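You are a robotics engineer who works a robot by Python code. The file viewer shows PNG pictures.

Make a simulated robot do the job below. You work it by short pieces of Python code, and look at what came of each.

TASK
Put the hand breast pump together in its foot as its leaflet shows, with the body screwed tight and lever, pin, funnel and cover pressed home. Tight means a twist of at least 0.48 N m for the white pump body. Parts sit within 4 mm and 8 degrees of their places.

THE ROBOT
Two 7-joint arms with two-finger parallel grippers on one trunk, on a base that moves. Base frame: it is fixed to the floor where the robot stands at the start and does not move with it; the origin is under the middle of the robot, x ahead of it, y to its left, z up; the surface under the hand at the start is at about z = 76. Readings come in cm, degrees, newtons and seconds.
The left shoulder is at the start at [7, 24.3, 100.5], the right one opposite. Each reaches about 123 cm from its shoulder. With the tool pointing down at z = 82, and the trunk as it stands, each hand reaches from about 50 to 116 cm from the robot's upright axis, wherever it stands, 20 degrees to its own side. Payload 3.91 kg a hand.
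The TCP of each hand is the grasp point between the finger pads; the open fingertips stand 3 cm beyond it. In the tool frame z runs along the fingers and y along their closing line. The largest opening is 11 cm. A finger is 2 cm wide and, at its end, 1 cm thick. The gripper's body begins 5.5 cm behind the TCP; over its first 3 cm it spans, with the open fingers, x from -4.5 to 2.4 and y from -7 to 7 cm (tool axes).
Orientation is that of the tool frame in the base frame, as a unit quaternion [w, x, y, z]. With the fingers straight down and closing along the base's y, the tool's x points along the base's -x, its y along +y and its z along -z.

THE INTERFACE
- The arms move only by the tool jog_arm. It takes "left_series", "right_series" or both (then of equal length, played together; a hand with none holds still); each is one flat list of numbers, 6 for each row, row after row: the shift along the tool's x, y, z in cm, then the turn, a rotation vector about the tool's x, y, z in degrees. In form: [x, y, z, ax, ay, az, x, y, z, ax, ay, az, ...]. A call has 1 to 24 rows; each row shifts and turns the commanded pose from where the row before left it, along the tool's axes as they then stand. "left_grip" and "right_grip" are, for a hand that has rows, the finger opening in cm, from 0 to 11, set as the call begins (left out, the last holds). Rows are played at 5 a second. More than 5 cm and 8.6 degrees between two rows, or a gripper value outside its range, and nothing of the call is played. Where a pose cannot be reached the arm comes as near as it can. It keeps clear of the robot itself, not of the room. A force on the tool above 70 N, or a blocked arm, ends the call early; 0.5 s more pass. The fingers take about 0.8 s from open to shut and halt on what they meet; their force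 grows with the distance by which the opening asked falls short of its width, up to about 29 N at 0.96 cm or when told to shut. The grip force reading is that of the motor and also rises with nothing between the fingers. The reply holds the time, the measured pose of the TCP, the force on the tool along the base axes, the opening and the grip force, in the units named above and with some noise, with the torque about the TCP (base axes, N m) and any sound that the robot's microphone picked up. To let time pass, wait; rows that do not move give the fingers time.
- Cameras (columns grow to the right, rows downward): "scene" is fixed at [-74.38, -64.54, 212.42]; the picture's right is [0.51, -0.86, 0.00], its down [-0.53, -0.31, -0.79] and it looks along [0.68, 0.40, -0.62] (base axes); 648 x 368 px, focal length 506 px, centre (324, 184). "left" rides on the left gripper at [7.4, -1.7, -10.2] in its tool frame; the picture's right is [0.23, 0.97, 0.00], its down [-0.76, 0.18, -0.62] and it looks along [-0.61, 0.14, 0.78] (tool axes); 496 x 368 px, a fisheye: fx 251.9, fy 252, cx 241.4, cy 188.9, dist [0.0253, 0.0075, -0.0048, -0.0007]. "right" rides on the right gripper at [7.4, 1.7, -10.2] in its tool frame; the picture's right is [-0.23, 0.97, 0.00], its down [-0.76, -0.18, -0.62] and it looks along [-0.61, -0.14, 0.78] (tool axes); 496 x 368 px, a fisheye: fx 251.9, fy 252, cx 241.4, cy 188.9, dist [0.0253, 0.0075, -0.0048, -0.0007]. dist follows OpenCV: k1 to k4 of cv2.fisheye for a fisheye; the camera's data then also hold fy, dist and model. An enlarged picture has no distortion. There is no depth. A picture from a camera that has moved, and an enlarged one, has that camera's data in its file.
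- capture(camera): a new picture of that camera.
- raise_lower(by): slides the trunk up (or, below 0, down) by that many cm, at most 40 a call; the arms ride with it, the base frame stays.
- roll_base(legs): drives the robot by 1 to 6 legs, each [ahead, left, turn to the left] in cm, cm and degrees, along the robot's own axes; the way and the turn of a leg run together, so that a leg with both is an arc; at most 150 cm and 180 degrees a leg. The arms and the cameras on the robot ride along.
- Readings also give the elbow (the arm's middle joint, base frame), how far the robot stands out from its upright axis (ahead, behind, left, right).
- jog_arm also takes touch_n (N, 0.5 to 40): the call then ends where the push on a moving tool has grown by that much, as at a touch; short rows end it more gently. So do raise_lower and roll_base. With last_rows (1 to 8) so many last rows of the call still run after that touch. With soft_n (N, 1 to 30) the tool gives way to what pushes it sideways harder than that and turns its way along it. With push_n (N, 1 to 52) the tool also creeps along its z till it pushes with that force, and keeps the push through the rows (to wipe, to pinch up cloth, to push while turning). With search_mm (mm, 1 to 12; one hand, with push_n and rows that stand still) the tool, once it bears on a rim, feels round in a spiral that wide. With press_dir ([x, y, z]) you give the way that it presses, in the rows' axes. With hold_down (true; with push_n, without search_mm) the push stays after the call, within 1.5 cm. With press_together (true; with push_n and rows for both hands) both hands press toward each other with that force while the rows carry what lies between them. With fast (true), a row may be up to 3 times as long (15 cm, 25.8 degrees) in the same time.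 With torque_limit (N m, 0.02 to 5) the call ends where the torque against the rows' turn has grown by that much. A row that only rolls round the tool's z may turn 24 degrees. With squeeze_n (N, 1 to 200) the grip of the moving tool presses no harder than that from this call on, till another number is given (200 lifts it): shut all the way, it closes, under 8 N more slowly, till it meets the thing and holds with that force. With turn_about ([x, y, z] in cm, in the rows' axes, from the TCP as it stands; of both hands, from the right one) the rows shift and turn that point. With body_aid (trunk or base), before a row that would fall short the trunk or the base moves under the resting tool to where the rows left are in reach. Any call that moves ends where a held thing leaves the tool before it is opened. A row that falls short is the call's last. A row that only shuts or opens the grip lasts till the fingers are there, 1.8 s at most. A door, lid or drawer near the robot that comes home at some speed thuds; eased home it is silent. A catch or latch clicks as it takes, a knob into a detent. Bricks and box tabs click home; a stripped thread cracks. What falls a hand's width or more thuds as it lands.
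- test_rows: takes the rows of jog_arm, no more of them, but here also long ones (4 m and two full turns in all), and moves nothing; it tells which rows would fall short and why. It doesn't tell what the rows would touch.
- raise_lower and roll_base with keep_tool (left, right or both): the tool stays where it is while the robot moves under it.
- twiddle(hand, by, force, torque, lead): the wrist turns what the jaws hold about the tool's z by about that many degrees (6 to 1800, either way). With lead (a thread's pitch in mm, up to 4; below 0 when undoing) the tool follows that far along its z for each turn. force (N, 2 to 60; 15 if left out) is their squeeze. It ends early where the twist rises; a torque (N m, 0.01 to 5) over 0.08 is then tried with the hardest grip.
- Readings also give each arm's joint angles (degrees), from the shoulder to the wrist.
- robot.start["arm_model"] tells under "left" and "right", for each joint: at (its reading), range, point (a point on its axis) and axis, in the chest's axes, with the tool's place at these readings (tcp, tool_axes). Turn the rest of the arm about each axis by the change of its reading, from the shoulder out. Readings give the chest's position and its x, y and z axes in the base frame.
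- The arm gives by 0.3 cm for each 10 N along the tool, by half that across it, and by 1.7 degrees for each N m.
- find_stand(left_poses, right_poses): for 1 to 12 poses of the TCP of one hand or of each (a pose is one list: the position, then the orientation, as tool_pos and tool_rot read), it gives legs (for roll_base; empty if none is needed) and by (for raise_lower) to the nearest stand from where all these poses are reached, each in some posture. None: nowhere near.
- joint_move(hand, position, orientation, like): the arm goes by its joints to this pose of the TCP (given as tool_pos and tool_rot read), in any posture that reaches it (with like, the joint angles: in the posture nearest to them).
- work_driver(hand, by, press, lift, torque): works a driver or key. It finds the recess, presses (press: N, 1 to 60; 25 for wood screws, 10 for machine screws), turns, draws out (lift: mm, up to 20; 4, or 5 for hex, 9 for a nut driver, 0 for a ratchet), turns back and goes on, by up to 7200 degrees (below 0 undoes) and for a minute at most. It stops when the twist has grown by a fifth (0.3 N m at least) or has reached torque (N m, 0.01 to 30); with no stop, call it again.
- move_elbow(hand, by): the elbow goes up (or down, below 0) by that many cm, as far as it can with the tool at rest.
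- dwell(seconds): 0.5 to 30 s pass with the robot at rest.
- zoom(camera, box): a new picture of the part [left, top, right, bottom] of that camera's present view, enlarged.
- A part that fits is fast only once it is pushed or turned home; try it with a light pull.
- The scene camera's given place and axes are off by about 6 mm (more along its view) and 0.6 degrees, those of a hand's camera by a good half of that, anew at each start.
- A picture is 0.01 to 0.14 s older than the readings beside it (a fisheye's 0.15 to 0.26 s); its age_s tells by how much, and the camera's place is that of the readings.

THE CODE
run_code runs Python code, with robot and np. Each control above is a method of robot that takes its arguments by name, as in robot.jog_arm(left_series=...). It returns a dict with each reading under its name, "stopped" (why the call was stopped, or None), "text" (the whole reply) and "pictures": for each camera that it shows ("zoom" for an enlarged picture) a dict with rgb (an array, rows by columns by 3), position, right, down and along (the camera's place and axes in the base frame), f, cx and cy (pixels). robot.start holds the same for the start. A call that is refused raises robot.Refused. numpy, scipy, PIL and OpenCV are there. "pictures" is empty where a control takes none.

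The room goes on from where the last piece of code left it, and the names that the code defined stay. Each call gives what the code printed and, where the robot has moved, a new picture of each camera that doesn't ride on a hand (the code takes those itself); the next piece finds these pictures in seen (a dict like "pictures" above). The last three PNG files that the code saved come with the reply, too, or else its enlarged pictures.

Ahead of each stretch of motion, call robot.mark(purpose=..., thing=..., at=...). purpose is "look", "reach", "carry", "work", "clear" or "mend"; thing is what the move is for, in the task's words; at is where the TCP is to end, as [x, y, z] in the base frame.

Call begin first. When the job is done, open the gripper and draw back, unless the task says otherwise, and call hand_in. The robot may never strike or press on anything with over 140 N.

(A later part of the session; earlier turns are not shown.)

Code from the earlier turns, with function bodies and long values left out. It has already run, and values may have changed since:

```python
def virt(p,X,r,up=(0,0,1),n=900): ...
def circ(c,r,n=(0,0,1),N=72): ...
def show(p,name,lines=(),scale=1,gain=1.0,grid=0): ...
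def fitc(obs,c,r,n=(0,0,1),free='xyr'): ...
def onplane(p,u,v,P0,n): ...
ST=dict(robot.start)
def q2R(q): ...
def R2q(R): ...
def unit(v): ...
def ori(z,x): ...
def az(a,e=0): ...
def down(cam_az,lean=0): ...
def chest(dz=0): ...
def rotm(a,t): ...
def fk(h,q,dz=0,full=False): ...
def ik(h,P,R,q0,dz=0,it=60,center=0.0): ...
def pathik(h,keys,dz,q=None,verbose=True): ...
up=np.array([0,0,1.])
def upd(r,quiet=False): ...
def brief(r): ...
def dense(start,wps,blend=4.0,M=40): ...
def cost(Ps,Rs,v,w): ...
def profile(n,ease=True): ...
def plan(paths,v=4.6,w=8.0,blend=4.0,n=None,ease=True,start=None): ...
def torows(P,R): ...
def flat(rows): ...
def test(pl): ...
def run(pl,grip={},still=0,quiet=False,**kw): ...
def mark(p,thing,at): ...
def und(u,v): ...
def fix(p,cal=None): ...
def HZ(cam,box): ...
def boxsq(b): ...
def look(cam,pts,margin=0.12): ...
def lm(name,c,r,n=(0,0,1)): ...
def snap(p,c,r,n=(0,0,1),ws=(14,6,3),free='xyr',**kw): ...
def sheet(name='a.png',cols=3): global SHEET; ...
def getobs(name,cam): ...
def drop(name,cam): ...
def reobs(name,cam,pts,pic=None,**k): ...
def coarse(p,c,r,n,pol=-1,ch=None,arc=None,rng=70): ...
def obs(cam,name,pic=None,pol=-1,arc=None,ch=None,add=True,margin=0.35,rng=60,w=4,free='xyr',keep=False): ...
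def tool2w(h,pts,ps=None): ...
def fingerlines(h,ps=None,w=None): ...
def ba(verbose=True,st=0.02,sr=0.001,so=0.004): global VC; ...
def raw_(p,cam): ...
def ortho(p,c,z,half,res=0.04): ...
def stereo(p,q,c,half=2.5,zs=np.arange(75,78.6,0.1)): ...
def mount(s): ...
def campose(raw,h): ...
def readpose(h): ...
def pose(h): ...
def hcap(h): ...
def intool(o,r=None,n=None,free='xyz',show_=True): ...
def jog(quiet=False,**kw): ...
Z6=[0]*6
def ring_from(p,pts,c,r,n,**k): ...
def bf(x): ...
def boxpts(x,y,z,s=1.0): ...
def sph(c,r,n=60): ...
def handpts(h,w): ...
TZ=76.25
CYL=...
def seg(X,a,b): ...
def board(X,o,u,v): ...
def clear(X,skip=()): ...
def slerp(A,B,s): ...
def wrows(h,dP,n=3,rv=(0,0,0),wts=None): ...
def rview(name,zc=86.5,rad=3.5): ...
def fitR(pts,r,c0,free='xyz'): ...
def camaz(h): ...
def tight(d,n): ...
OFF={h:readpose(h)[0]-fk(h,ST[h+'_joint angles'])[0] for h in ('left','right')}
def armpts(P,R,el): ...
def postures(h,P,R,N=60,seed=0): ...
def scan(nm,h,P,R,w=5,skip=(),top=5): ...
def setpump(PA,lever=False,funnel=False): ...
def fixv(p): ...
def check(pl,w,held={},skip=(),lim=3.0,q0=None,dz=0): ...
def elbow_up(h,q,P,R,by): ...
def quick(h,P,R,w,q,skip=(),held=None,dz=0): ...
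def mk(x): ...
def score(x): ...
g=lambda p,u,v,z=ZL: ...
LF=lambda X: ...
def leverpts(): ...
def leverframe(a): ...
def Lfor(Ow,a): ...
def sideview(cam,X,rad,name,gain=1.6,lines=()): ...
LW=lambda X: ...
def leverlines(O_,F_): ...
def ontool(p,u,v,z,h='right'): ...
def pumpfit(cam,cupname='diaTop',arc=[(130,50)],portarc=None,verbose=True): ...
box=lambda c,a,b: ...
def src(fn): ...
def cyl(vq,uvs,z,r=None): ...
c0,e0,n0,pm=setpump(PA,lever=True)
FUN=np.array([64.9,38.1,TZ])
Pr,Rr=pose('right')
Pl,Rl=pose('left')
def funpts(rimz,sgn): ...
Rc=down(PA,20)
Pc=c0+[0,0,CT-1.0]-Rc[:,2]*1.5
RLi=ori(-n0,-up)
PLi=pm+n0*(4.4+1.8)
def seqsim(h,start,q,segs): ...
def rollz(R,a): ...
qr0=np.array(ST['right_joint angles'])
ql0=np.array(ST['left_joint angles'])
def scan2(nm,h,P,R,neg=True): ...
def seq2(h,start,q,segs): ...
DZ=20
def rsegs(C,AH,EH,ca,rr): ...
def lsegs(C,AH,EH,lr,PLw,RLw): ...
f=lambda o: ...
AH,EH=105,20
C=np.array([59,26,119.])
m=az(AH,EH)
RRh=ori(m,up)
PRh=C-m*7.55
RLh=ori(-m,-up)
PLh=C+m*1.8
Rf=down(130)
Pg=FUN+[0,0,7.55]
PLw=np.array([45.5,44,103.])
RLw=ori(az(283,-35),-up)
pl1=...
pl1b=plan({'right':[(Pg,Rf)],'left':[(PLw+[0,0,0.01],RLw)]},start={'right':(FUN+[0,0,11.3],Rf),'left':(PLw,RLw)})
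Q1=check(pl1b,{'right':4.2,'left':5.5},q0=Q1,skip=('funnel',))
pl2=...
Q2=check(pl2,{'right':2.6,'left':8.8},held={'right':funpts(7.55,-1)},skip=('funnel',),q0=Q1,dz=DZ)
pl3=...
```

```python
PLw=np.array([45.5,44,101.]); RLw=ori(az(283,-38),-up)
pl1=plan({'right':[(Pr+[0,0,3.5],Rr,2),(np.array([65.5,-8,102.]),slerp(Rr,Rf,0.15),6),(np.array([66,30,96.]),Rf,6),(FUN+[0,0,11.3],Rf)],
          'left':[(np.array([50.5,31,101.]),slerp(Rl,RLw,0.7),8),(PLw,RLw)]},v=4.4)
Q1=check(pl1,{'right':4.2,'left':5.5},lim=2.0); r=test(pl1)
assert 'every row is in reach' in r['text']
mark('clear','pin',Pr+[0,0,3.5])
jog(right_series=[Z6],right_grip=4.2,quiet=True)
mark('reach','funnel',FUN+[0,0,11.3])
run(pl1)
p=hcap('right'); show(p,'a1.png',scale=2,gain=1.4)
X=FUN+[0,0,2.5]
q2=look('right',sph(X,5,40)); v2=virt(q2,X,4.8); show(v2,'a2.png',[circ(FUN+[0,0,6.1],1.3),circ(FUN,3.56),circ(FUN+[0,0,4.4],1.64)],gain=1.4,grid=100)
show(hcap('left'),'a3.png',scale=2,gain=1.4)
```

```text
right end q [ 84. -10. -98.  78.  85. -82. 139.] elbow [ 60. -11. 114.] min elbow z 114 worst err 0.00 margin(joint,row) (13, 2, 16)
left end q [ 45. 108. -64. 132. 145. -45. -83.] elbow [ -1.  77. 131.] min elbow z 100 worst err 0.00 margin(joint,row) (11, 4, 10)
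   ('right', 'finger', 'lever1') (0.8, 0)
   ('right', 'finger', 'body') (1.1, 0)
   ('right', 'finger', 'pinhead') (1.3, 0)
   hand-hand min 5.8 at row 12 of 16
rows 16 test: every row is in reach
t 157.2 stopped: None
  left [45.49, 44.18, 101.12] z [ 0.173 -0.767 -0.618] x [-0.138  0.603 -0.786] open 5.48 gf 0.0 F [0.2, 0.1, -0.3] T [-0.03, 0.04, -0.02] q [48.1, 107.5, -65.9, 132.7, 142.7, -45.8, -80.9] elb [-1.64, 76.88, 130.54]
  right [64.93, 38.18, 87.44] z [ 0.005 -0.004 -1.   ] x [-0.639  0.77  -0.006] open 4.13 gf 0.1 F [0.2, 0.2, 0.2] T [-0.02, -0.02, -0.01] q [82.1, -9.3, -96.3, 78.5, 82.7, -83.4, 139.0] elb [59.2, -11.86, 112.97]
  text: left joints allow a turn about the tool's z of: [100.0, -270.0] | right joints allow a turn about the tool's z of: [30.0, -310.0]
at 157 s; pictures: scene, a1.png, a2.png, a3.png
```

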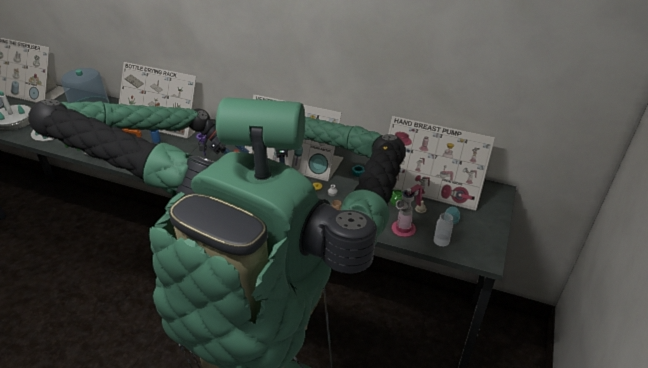

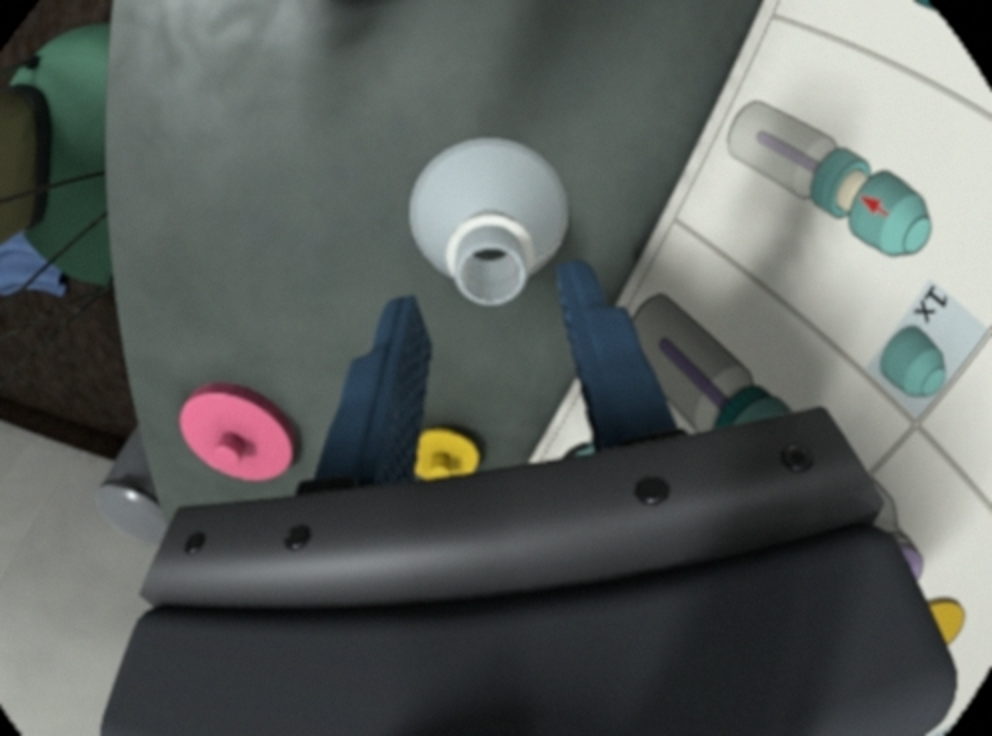

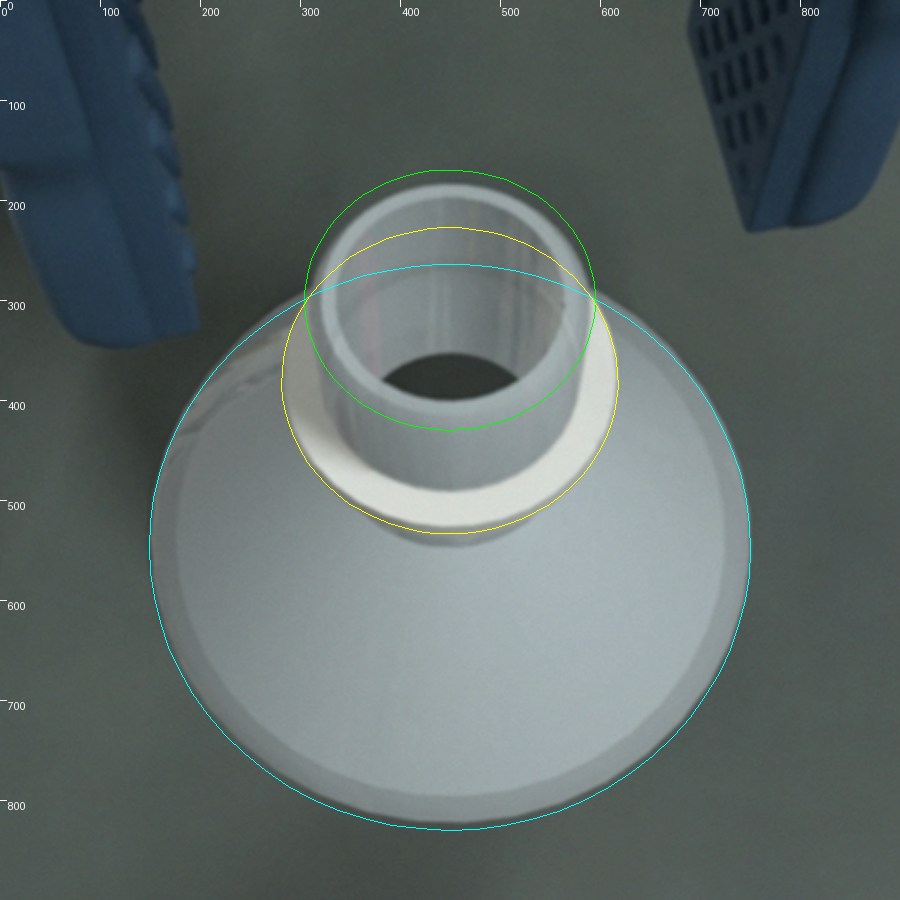

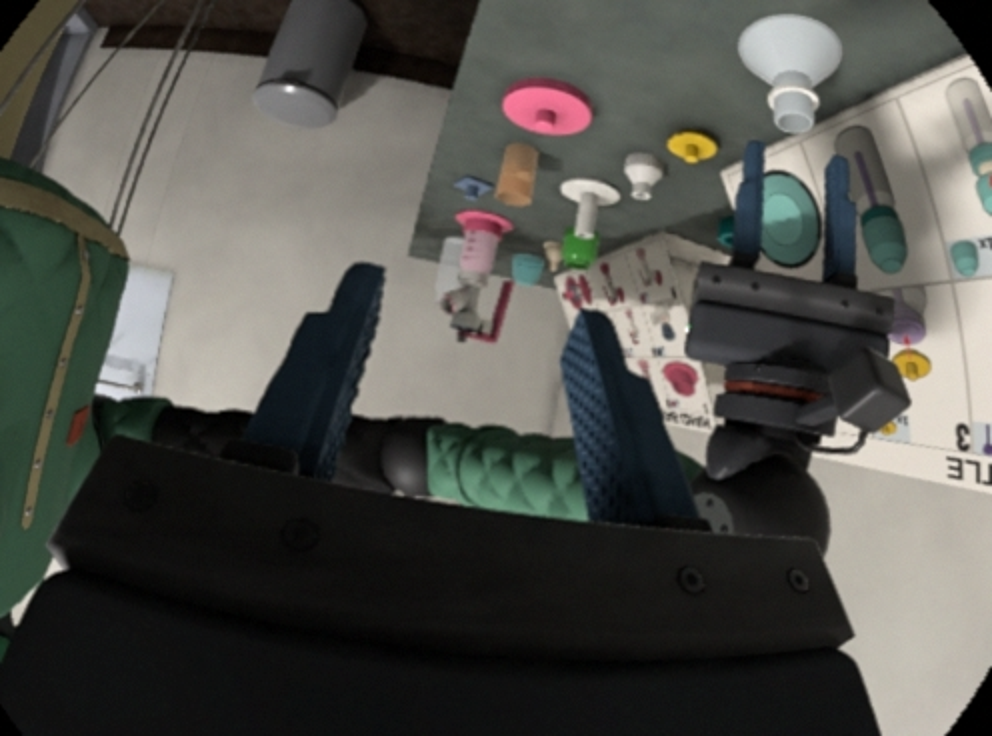

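```python
Pr,Rr=pose('right'); print(Pr)
print('rim',cyl(v2,[(151,545),(238,738),(450,823),(660,742),(750,548),(230,352),(668,350)],TZ+0.03))
for z in (82.2,82.35,82.5): print('stem top in',z,cyl(v2,[(335,298),(450,198),(566,298),(450,400)],z),'out',cyl(v2,[(320,298),(450,184),(581,298),(450,416)],z))
for z in (80.5,80.65,80.8): print('collar',z,cyl(v2,[(283,378),(450,526),(617,378),(335,486),(568,484)],z))
s1=sideview('left',FUN+[0,0,4.3],5.2,'a1.png',gain=1.3,lines=[circ(FUN+[0,0,6.1],1.18),circ(FUN,3.56),circ(FUN+[0,0,4.4],1.64)])
COV=np.array([56.6,18.62,TZ])
s2=sideview('left',COV+[0,0,1],4.6,'a2.png',gain=1.3,lines=[circ(COV+[0,0,0.9],3.89),circ(COV+[0,0,2.35],0.8)])
s3=sideview('left',np.array([64.5,-18.4,86.5]),11,'a3.png',gain=1.4)
```

```text
[64.917 38.089 87.356]
rim (array([64.921, 38.048]), np.float64(3.538))
stem top in 82.2 (array([64.93 , 38.035]), np.float64(1.031)) out (array([64.929, 38.037]), np.float64(1.174))
stem top in 82.35 (array([64.894, 38.102]), np.float64(1.021)) out (array([64.893, 38.105]), np.float64(1.163))
stem top in 82.5 (array([64.858, 38.169]), np.float64(1.011)) out (array([64.856, 38.172]), np.float64(1.152))
collar 80.5 (array([64.96 , 37.985]), np.float64(1.647))
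collar 80.65 (array([64.928, 38.046]), np.float64(1.633))
collar 80.8 (array([64.895, 38.107]), np.float64(1.618))
at 157 s; pictures: a1.png, a2.png, a3.png
```

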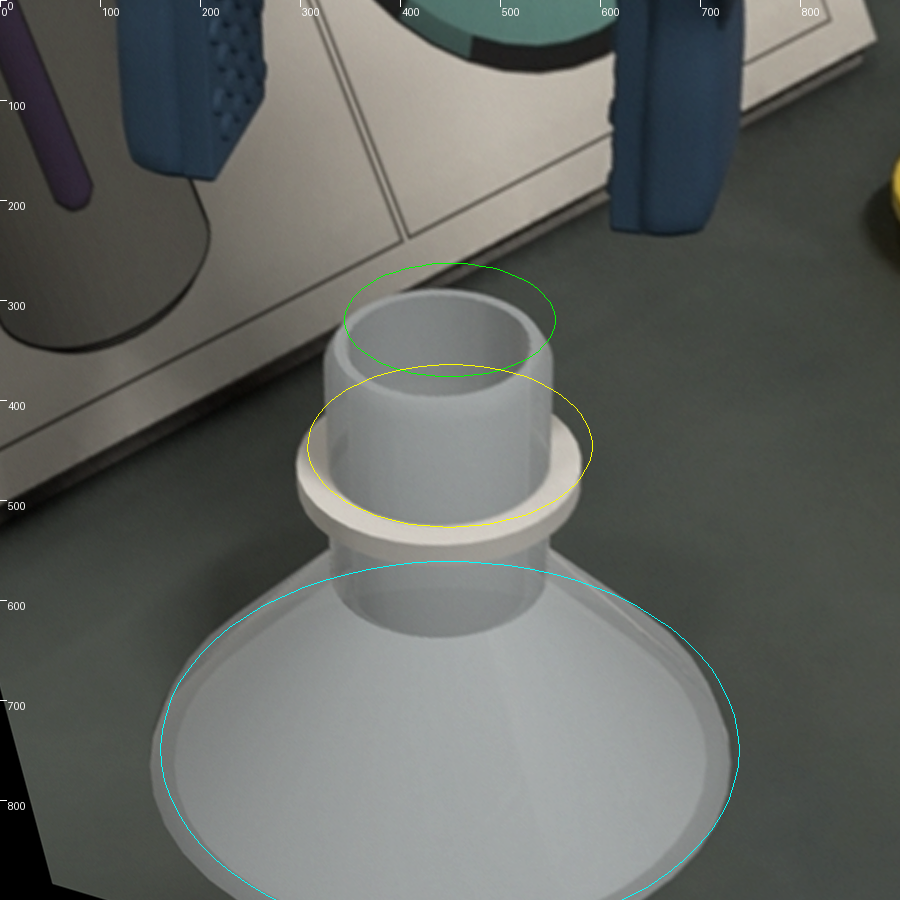

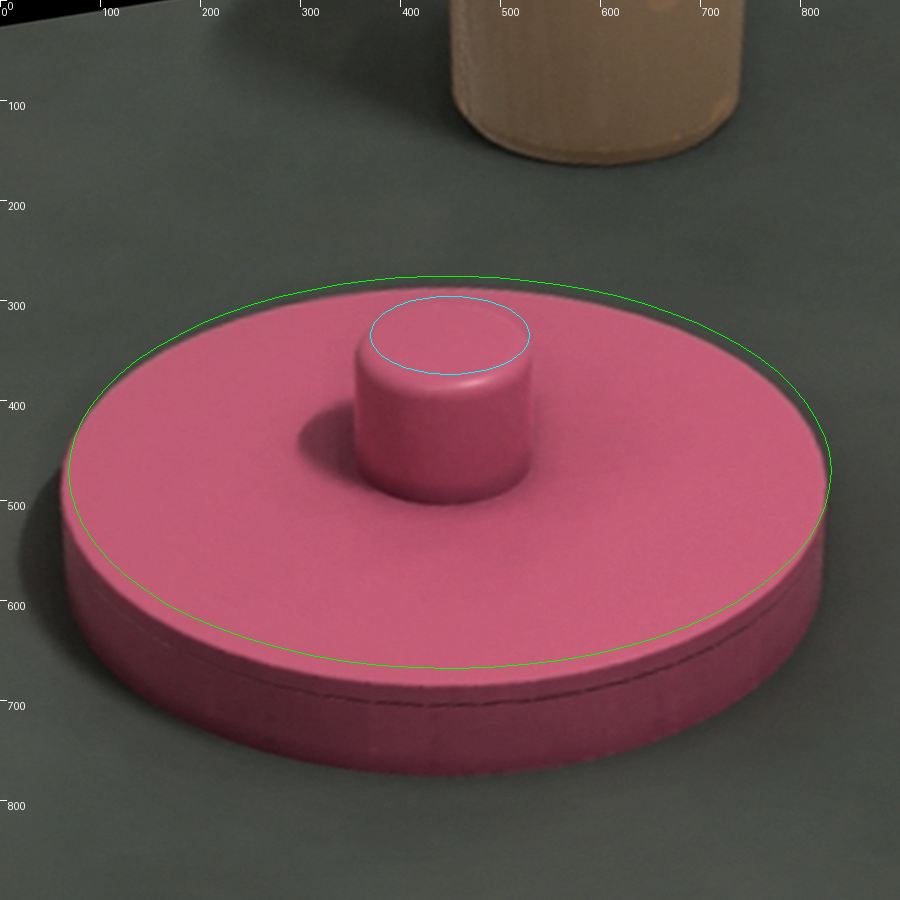

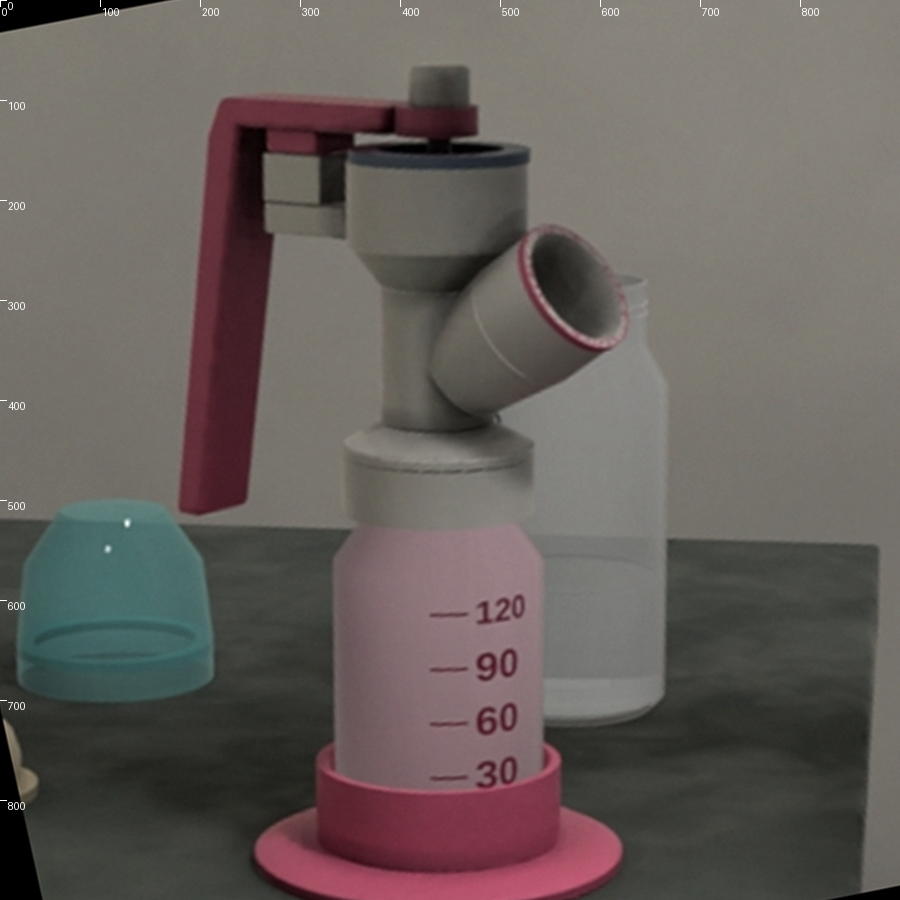

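```python
FUN=np.array([64.925,38.045,TZ]); tg=np.array([FUN[0],FUN[1],83.82])
mark('reach','funnel',tg)
jog(right_series=wrows('right',tg-Pr,4,wts=[3,3,2,1]),right_grip=3.7)
Pr,Rr=pose('right'); print(Pr); hcap('left')
X=FUN+[0,0,4.5]
q2=look('right',sph(X,3.6,40)); v2=virt(q2,X,3.4); show(v2,'a2.png',[circ(FUN+[0,0,5.98],1.17),circ(FUN+[0,0,4.4],1.64)],gain=1.4,grid=100)
s1=sideview('left',FUN+[0,0,4.8],3.6,'a1.png',gain=1.4)
lm('fcol',FUN+[0,0,4.4],1.633); o=obs('right','fcol',add=False,rng=20,arc=[(130,70)],free='xy'); intool(o,free='xy')
lm('ftip',FUN+[0,0,5.98],1.03); o=obs('right','ftip',add=False,rng=20,pol=1,free='xyr'); intool(o,free='xy'); sheet('a3.png')
```

```text
t 158.3 stopped: None
  left [45.48, 44.16, 101.12] z [ 0.173 -0.767 -0.618] x [-0.138  0.603 -0.786] open 5.48 gf 0.1 F [0.2, -0.9, -0.3] T [-0.01, 0.04, -0.02] q [48.1, 107.5, -65.9, 132.7, 142.7, -45.8, -80.9] elb [-1.64, 76.88, 130.54]
  right [64.97, 38.21, 84.08] z [ 0.004 -0.006 -1.   ] x [-0.639  0.769 -0.007] open 3.68 gf 0.1 F [0.0, -0.2, -1.2] T [0.02, -0.02, 0.02] q [79.9, -9.5, -97.5, 77.4, 80.9, -82.1, 138.6] elb [58.63, -11.78, 111.11]
  text: right joints allow a turn about the tool's z of: [30.0, -310.0]
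[64.952 38.075 84.017]
fcol         r c [64.941 38.315 80.65 ] r 1.589 e 0.0028 n 59 d [0.016 0.27  0.   ]
fcol in tool [0.17  0.139 3.366] n [-0.007 -0.002 -1.   ] r 1.633 e 0.0069 | world [64.962 38.272 80.65 ] [0. 0. 1.]
ftip         r c [64.959 38.29  82.23 ] r 0.978 e 0.0066 n 71 d [0.034 0.245 0.   ]
ftip in tool [0.222 0.169 1.785] n [-0.007 -0.002 -1.   ] r 1.030 e 0.0230 | world [64.946 38.342 82.23 ] [0. 0. 1.]
at 158 s; pictures: scene, a2.png, a1.png, a3.png
```

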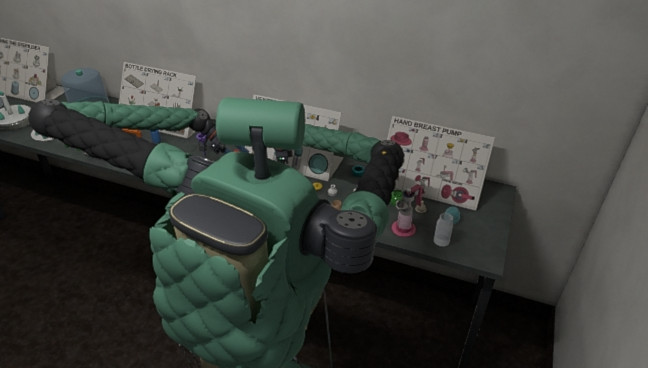

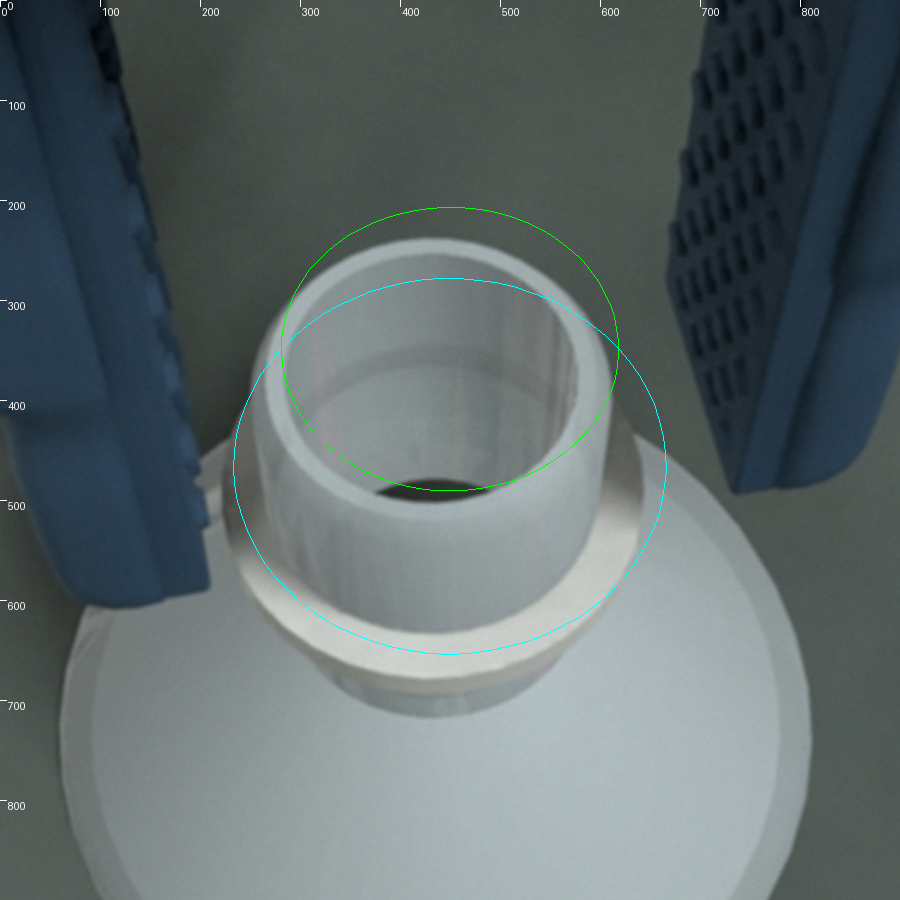

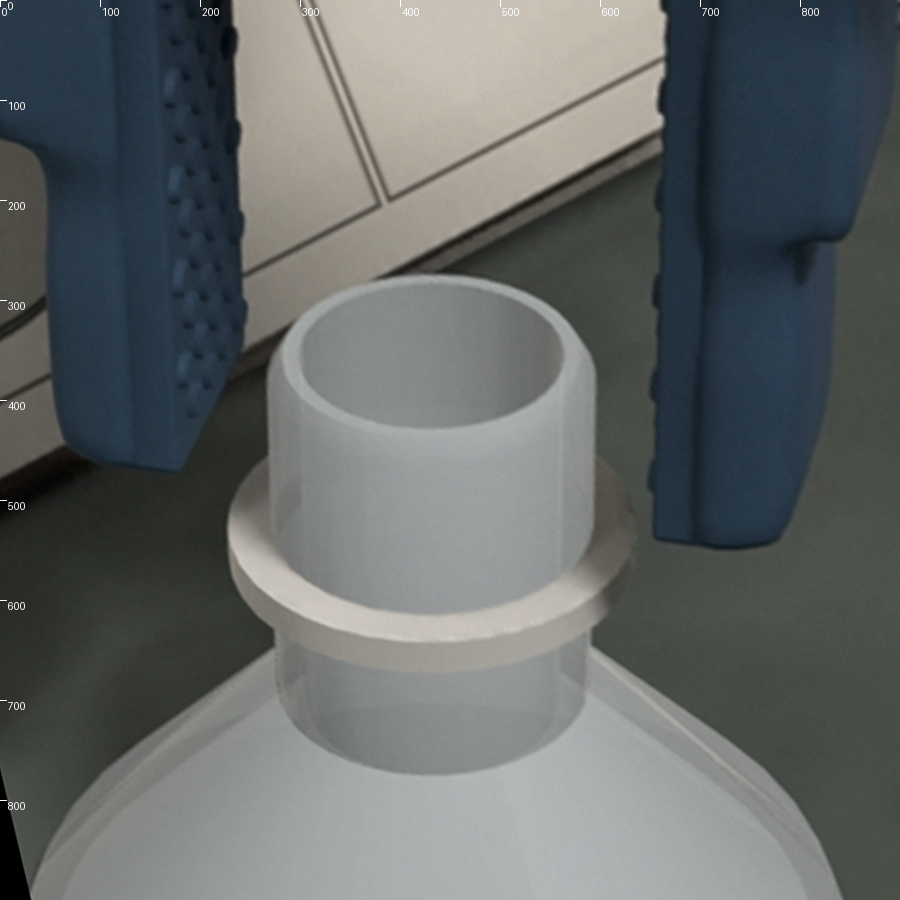

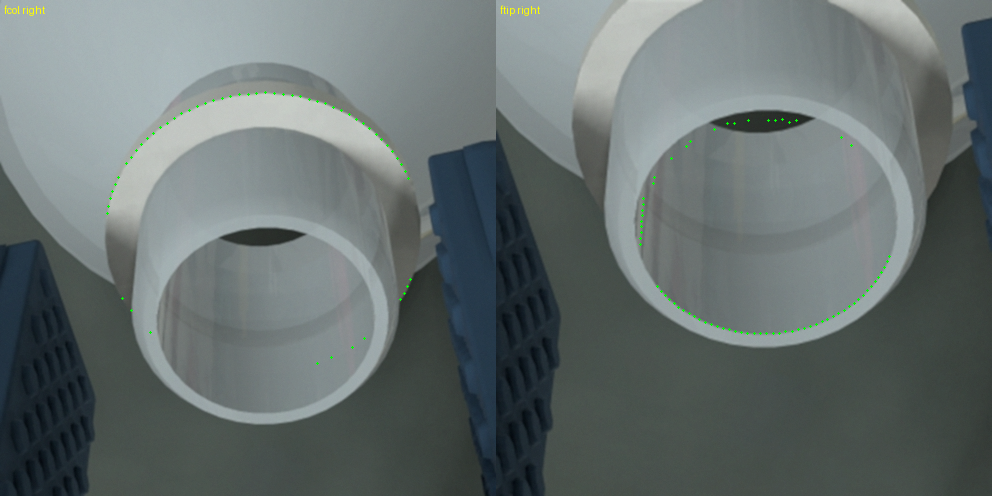

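```python
mark('reach','funnel',Pr-[0,0,0.55])
jog(right_series=[[0.0,0.07,0.55,0,0,0]],quiet=True)
jog(right_series=[Z6],right_grip=1.85)
Pr,Rr=pose('right'); print(Pr); hcap('left')
X=FUN+[0,0,4.5]
q2=look('right',sph(X,3.6,40)); v2=virt(q2,X,3.4); show(v2,'a2.png',gain=1.4,grid=100)
s1=sideview('left',FUN+[0,0,3.8],4.8,'a1.png',gain=1.4)
```

```text
t 159.9 stopped: None
  left [45.49, 44.17, 101.13] z [ 0.173 -0.767 -0.618] x [-0.138  0.603 -0.786] open 5.48 gf 0.1 F [0.0, 0.3, 0.0] T [-0.01, 0.0, 0.01] q [48.2, 107.6, -65.8, 132.7, 142.8, -45.9, -80.8] elb [-1.72, 76.76, 130.61]
  right [65.03, 38.14, 83.56] z [ 0.004 -0.006 -1.   ] x [-0.639  0.769 -0.007] open 2.48 gf 18.3 F [0.1, -0.4, -0.2] T [0.02, 0.02, 0.0] q [80.0, -9.7, -98.1, 77.0, 81.3, -81.5, 138.4] elb [58.89, -11.67, 111.1]
  text: right joints allow a turn about the tool's z of: [30.0, -310.0]
[64.885 38.13  83.491]
at 160 s; pictures: scene, a2.png, a1.png
```

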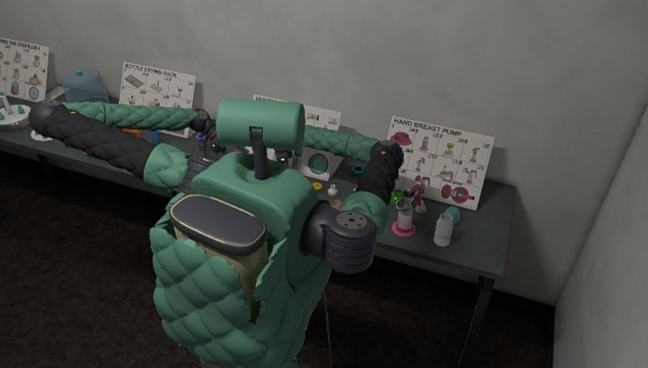

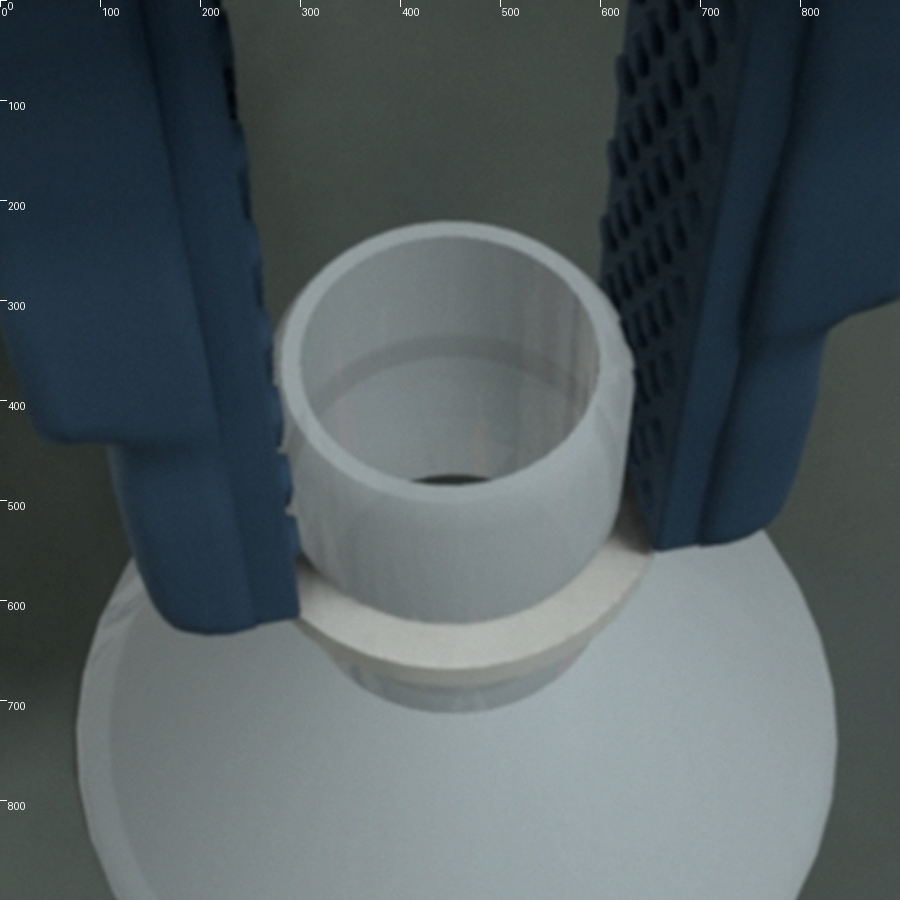

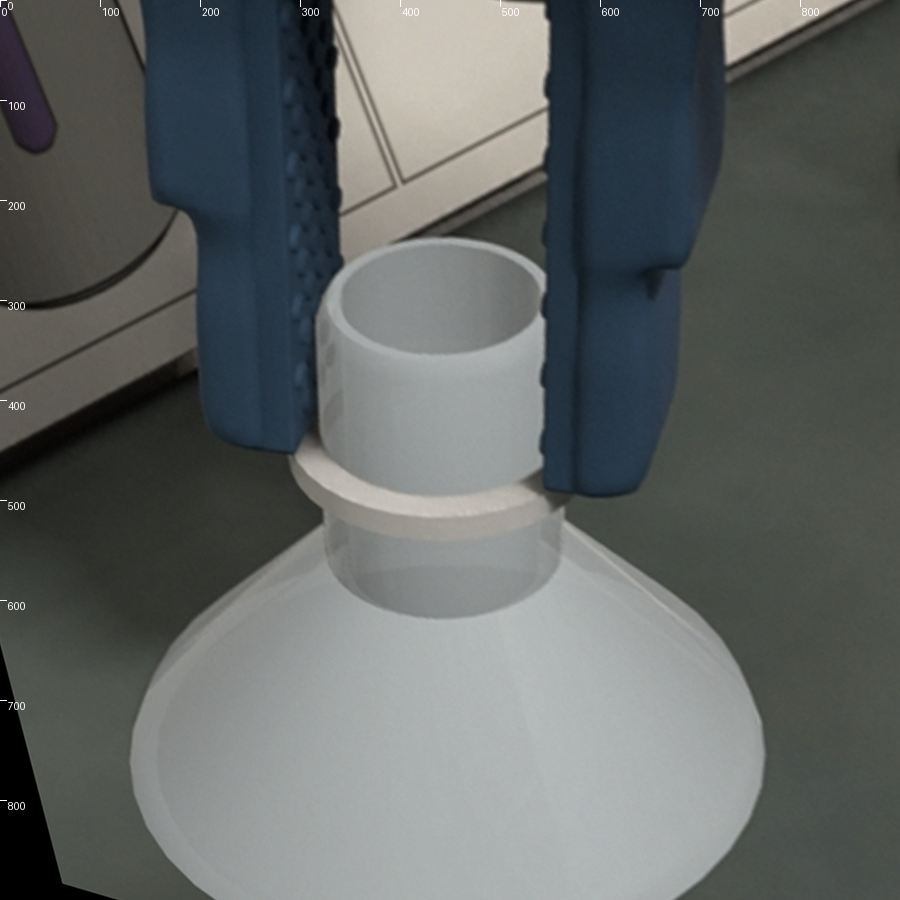

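```python
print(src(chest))
mark('carry','funnel',Pr+[0,0,20])
upd(robot.raise_lower(by=20))
print(ST['chest position'],ST['trunk travel left (down, up)'])
Pr,Rr=pose('right'); Pl,Rl=pose('left'); print(Pr,Pl)
for h in ('left','right'): print(h, pose(h)[0]-fk(h,ST[h+'_joint angles'])[0], OFF[h])
X=tool2w('right',[[0,0,7.5]])[0]
lm('frim',X,3.54,-Rr[:,2]); o=obs('right','frim',add=False,rng=25,free='xyzn',arc=[(130,110)]); intool(o,free='xyzn'); sheet('a3.png')
s1=sideview('left',X+[0,0,3.5],4.8,'a1.png',gain=1.4)
```

```text
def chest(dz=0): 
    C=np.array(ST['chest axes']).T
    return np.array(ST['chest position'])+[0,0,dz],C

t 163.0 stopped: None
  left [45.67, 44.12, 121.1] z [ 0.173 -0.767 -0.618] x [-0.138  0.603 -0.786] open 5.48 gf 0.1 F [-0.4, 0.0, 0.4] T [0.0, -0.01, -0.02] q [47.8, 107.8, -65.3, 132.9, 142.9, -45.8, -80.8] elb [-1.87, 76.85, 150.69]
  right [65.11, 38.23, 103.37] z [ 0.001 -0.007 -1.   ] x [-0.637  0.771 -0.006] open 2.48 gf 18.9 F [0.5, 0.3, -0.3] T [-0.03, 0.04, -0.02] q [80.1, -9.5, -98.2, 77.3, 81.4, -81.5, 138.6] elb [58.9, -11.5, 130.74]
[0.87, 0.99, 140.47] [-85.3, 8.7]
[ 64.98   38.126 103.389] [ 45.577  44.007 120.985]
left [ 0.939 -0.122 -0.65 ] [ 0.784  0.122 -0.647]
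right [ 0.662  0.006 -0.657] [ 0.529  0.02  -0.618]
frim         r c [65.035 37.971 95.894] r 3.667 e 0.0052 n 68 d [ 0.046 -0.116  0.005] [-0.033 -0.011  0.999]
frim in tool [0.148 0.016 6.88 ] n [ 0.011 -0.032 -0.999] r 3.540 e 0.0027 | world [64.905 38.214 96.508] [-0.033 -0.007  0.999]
at 163 s; pictures: scene, a3.png, a1.png
```

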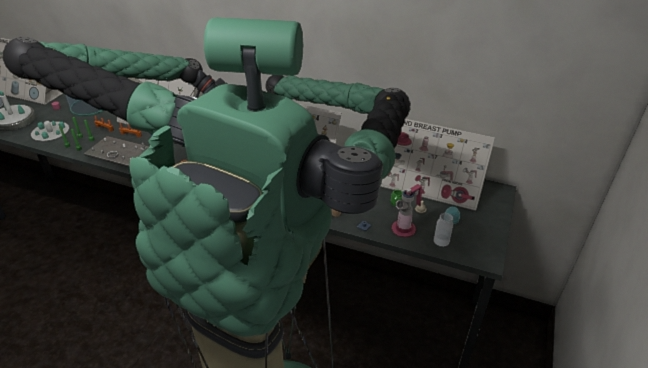

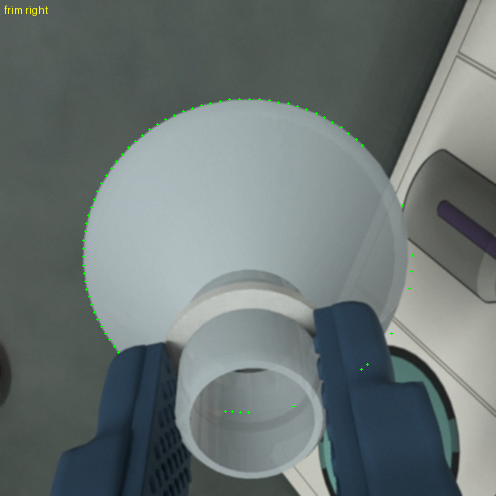

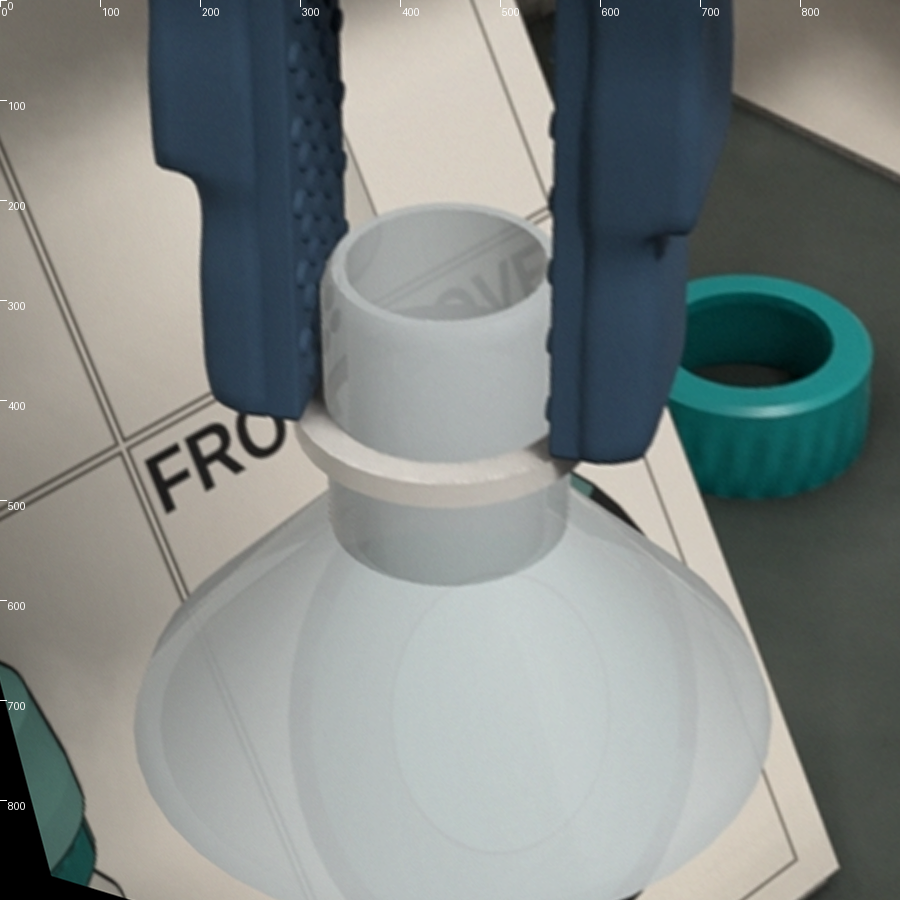

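```python
CYL.pop('funnel',None)
def ho(C,AH,EH):
    m=az(AH,EH); RRh=ori(m,up); PRh=C-m*7.5; RLh=ori(-m,-up); PLh=C+m*1.8
    pl2=plan({'right':[(PRh,RRh)],'left':[(PLh+m*10+[-3,0,0],slerp(Rl,RLh,0.7),4),(PLh+m*4.0,RLh)]})
    Q2=check(pl2,{'right':2.5,'left':8.8},held={'right':funpts(7.5,-1)})
    pl3=plan({'right':[(PRh-m*7,RRh,3),(np.array([68,-14,112.]),slerp(RRh,Rc,0.7),8),(Pc-Rc[:,2]*10,Rc,3),(Pc-Rc[:,2]*5,Rc)],
          'left':[(np.array([63,12,115.]),slerp(RLh,RLi,0.25),10),(PLi+n0*5+az(70)*6+[0,0,3],slerp(RLh,RLi,0.85),4),(PLi+n0*3,RLi)]},start={'right':(PRh,RRh),'left':(PLh,RLh)})
    Q3=check(pl3,{'right':6.2,'left':7.1},held={'left':funpts(1.8,1)},q0=Q2,lim=2.0)
    return pl2,pl3
for C,AH,EH in (([60,27,117.],105,24),([61,28,115.],108,26)):
    print('--',C); pl2,pl3=ho(np.array(C),AH,EH); test(pl2)
```

```text
-- [60, 27, 117.0]
right end q [ 25.  11. -44.  99. 133. -53.  97.] elbow [ 33. -31.  93.] min elbow z 93 worst err 0.00 margin(joint,row) (13, 2, 0)
left end q [ 51.  85. -65. 126. 140. -35. -71.] elbow [ 15.  79. 136.] min elbow z 136 worst err 0.00 margin(joint,row) (11, 4, 0)
   hand-hand min 2.9 at row 16 of 16
right end q [ 52.  45. -66. 104.  83. -98.  74.] elbow [ 40. -59. 117.] min elbow z 93 worst err 0.00 margin(joint,row) (13, 6, 14)
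left end q [ 26.  18. -74. 122. -16. -82.  59.] elbow [32. 38. 93.] min elbow z 93 worst err 0.00 margin(joint,row) (9, 4, 9)
   ('left', 'held', 'port') (0.7, 17)
   ('right', 'arm', 'pinhead') (4.4, 3)
   ('right', 'arm', 'lever1') (4.6, 3)
   ('right', 'arm', 'body') (4.8, 3)
   hand-hand min 0.1 at row 5 of 17
rows 16 test: every row is in reach
-- [61, 28, 115.0]
right end q [ 26.   8. -44.  94. 135. -58.  94.] elbow [ 33. -29.  93.] min elbow z 93 worst err 0.00 margin(joint,row) (13, 2, 0)
left end q [ 50.  85. -65. 126. 135. -33. -67.] elbow [ 15.  79. 136.] min elbow z 136 worst err 0.00 margin(joint,row) (11, 4, 0)
   hand-hand min 2.9 at row 16 of 16
right end q [ 52.  45. -66. 104.  83. -98.  74.] elbow [ 40. -59. 116.] min elbow z 92 worst err 0.00 margin(joint,row) (13, 6, 13)
left end q [ 27.  18. -74. 122. -16. -82.  59.] elbow [32. 38. 93.] min elbow z 93 worst err 0.00 margin(joint,row) (9, 4, 8)
   ('left', 'held', 'port') (0.7, 17)
   ('right', 'arm', 'pinhead') (2.1, 3)
   ('right', 'arm', 'lever1') (2.2, 3)
   ('right', 'arm', 'body') (2.5, 3)
   ('right', 'arm', 'port') (3.5, 3)
   hand-hand min 0.6 at row 5 of 17
rows 16 test: every row is in reach
at 163 s; pictures: scene
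```

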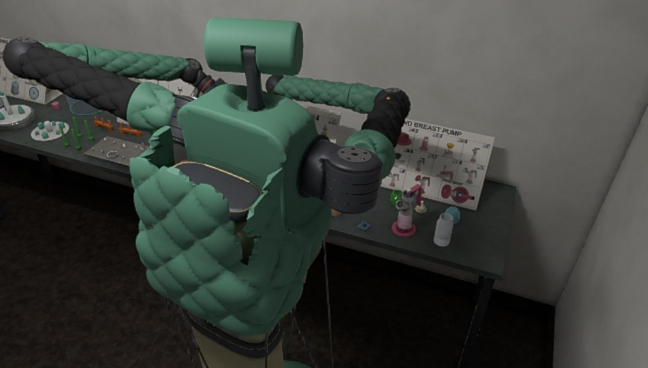

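```python
C=np.array([59,27,120.5]); AH,EH=103,21
pl2,pl3=ho(C,AH,EH); r=test(pl2); assert 'every row is in reach' in r['text']
mark('carry','funnel',pl2['right'][0][-1])
run(pl2,grip={'left':8.8})
Pr,Rr=pose('right'); Pl,Rl=pose('left'); print(Pr,Pl)
show(hcap('left'),'a1.png',scale=2,gain=1.4); show(hcap('right'),'a2.png',scale=2,gain=1.4)
X=tool2w('right',[[0,0,7.45]])[0]
q2=look('left',sph(X,5,40)); v2=virt(q2,X,4.8); show(v2,'a3.png',[circ(X,3.56,Rr[:,2])],gain=1.4,grid=100)
```

```text
right end q [ 27.  13. -45. 105. 128. -46. 103.] elbow [ 34. -33.  94.] min elbow z 94 worst err 0.00 margin(joint,row) (13, 2, 0)
left end q [ 54.  87. -65. 127. 147. -37. -75.] elbow [ 14.  79. 137.] min elbow z 137 worst err 0.00 margin(joint,row) (11, 4, 0)
   hand-hand min 2.9 at row 16 of 16
right end q [ 52.  45. -67. 104.  84. -97.  74.] elbow [ 41. -59. 117.] min elbow z 94 worst err 0.00 margin(joint,row) (14, 6, 13)
left end q [ 26.  18. -73. 122. -16. -82.  58.] elbow [32. 38. 93.] min elbow z 93 worst err 0.00 margin(joint,row) (9, 4, 9)
   ('left', 'held', 'port') (0.7, 17)
   hand-hand min 0.2 at row 4 of 17
rows 16 test: every row is in reach
t 166.7 stopped: None
  left [57.69, 32.53, 122.73] z [ 0.212 -0.908 -0.362] x [-0.078  0.353 -0.932] open 8.78 gf 0.0 F [-0.2, 0.5, 1.1] T [0.01, 0.06, 0.02] q [49.6, 87.1, -61.8, 126.9, 147.1, -37.6, -76.6] elb [12.6, 78.06, 138.29]
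  right [60.73, 20.18, 117.8] z [-0.216  0.906  0.365] x [ 0.084 -0.355  0.931] open 2.48 gf 18.1 F [-0.9, -1.0, -0.3] T [0.0, 0.03, 0.02] q [28.1, 13.5, -46.5, 104.6, 130.4, -46.1, 100.7] elb [34.3, -34.46, 95.21]
  text: left joints allow a turn about the tool's z of: [90.0, -250.0] | right joints allow a turn about the tool's z of: [90.0, -200.0]
[ 60.765  20.243 117.821] [ 57.777  32.523 122.593]
at 167 s; pictures: scene, a1.png, a2.png, a3.png
```

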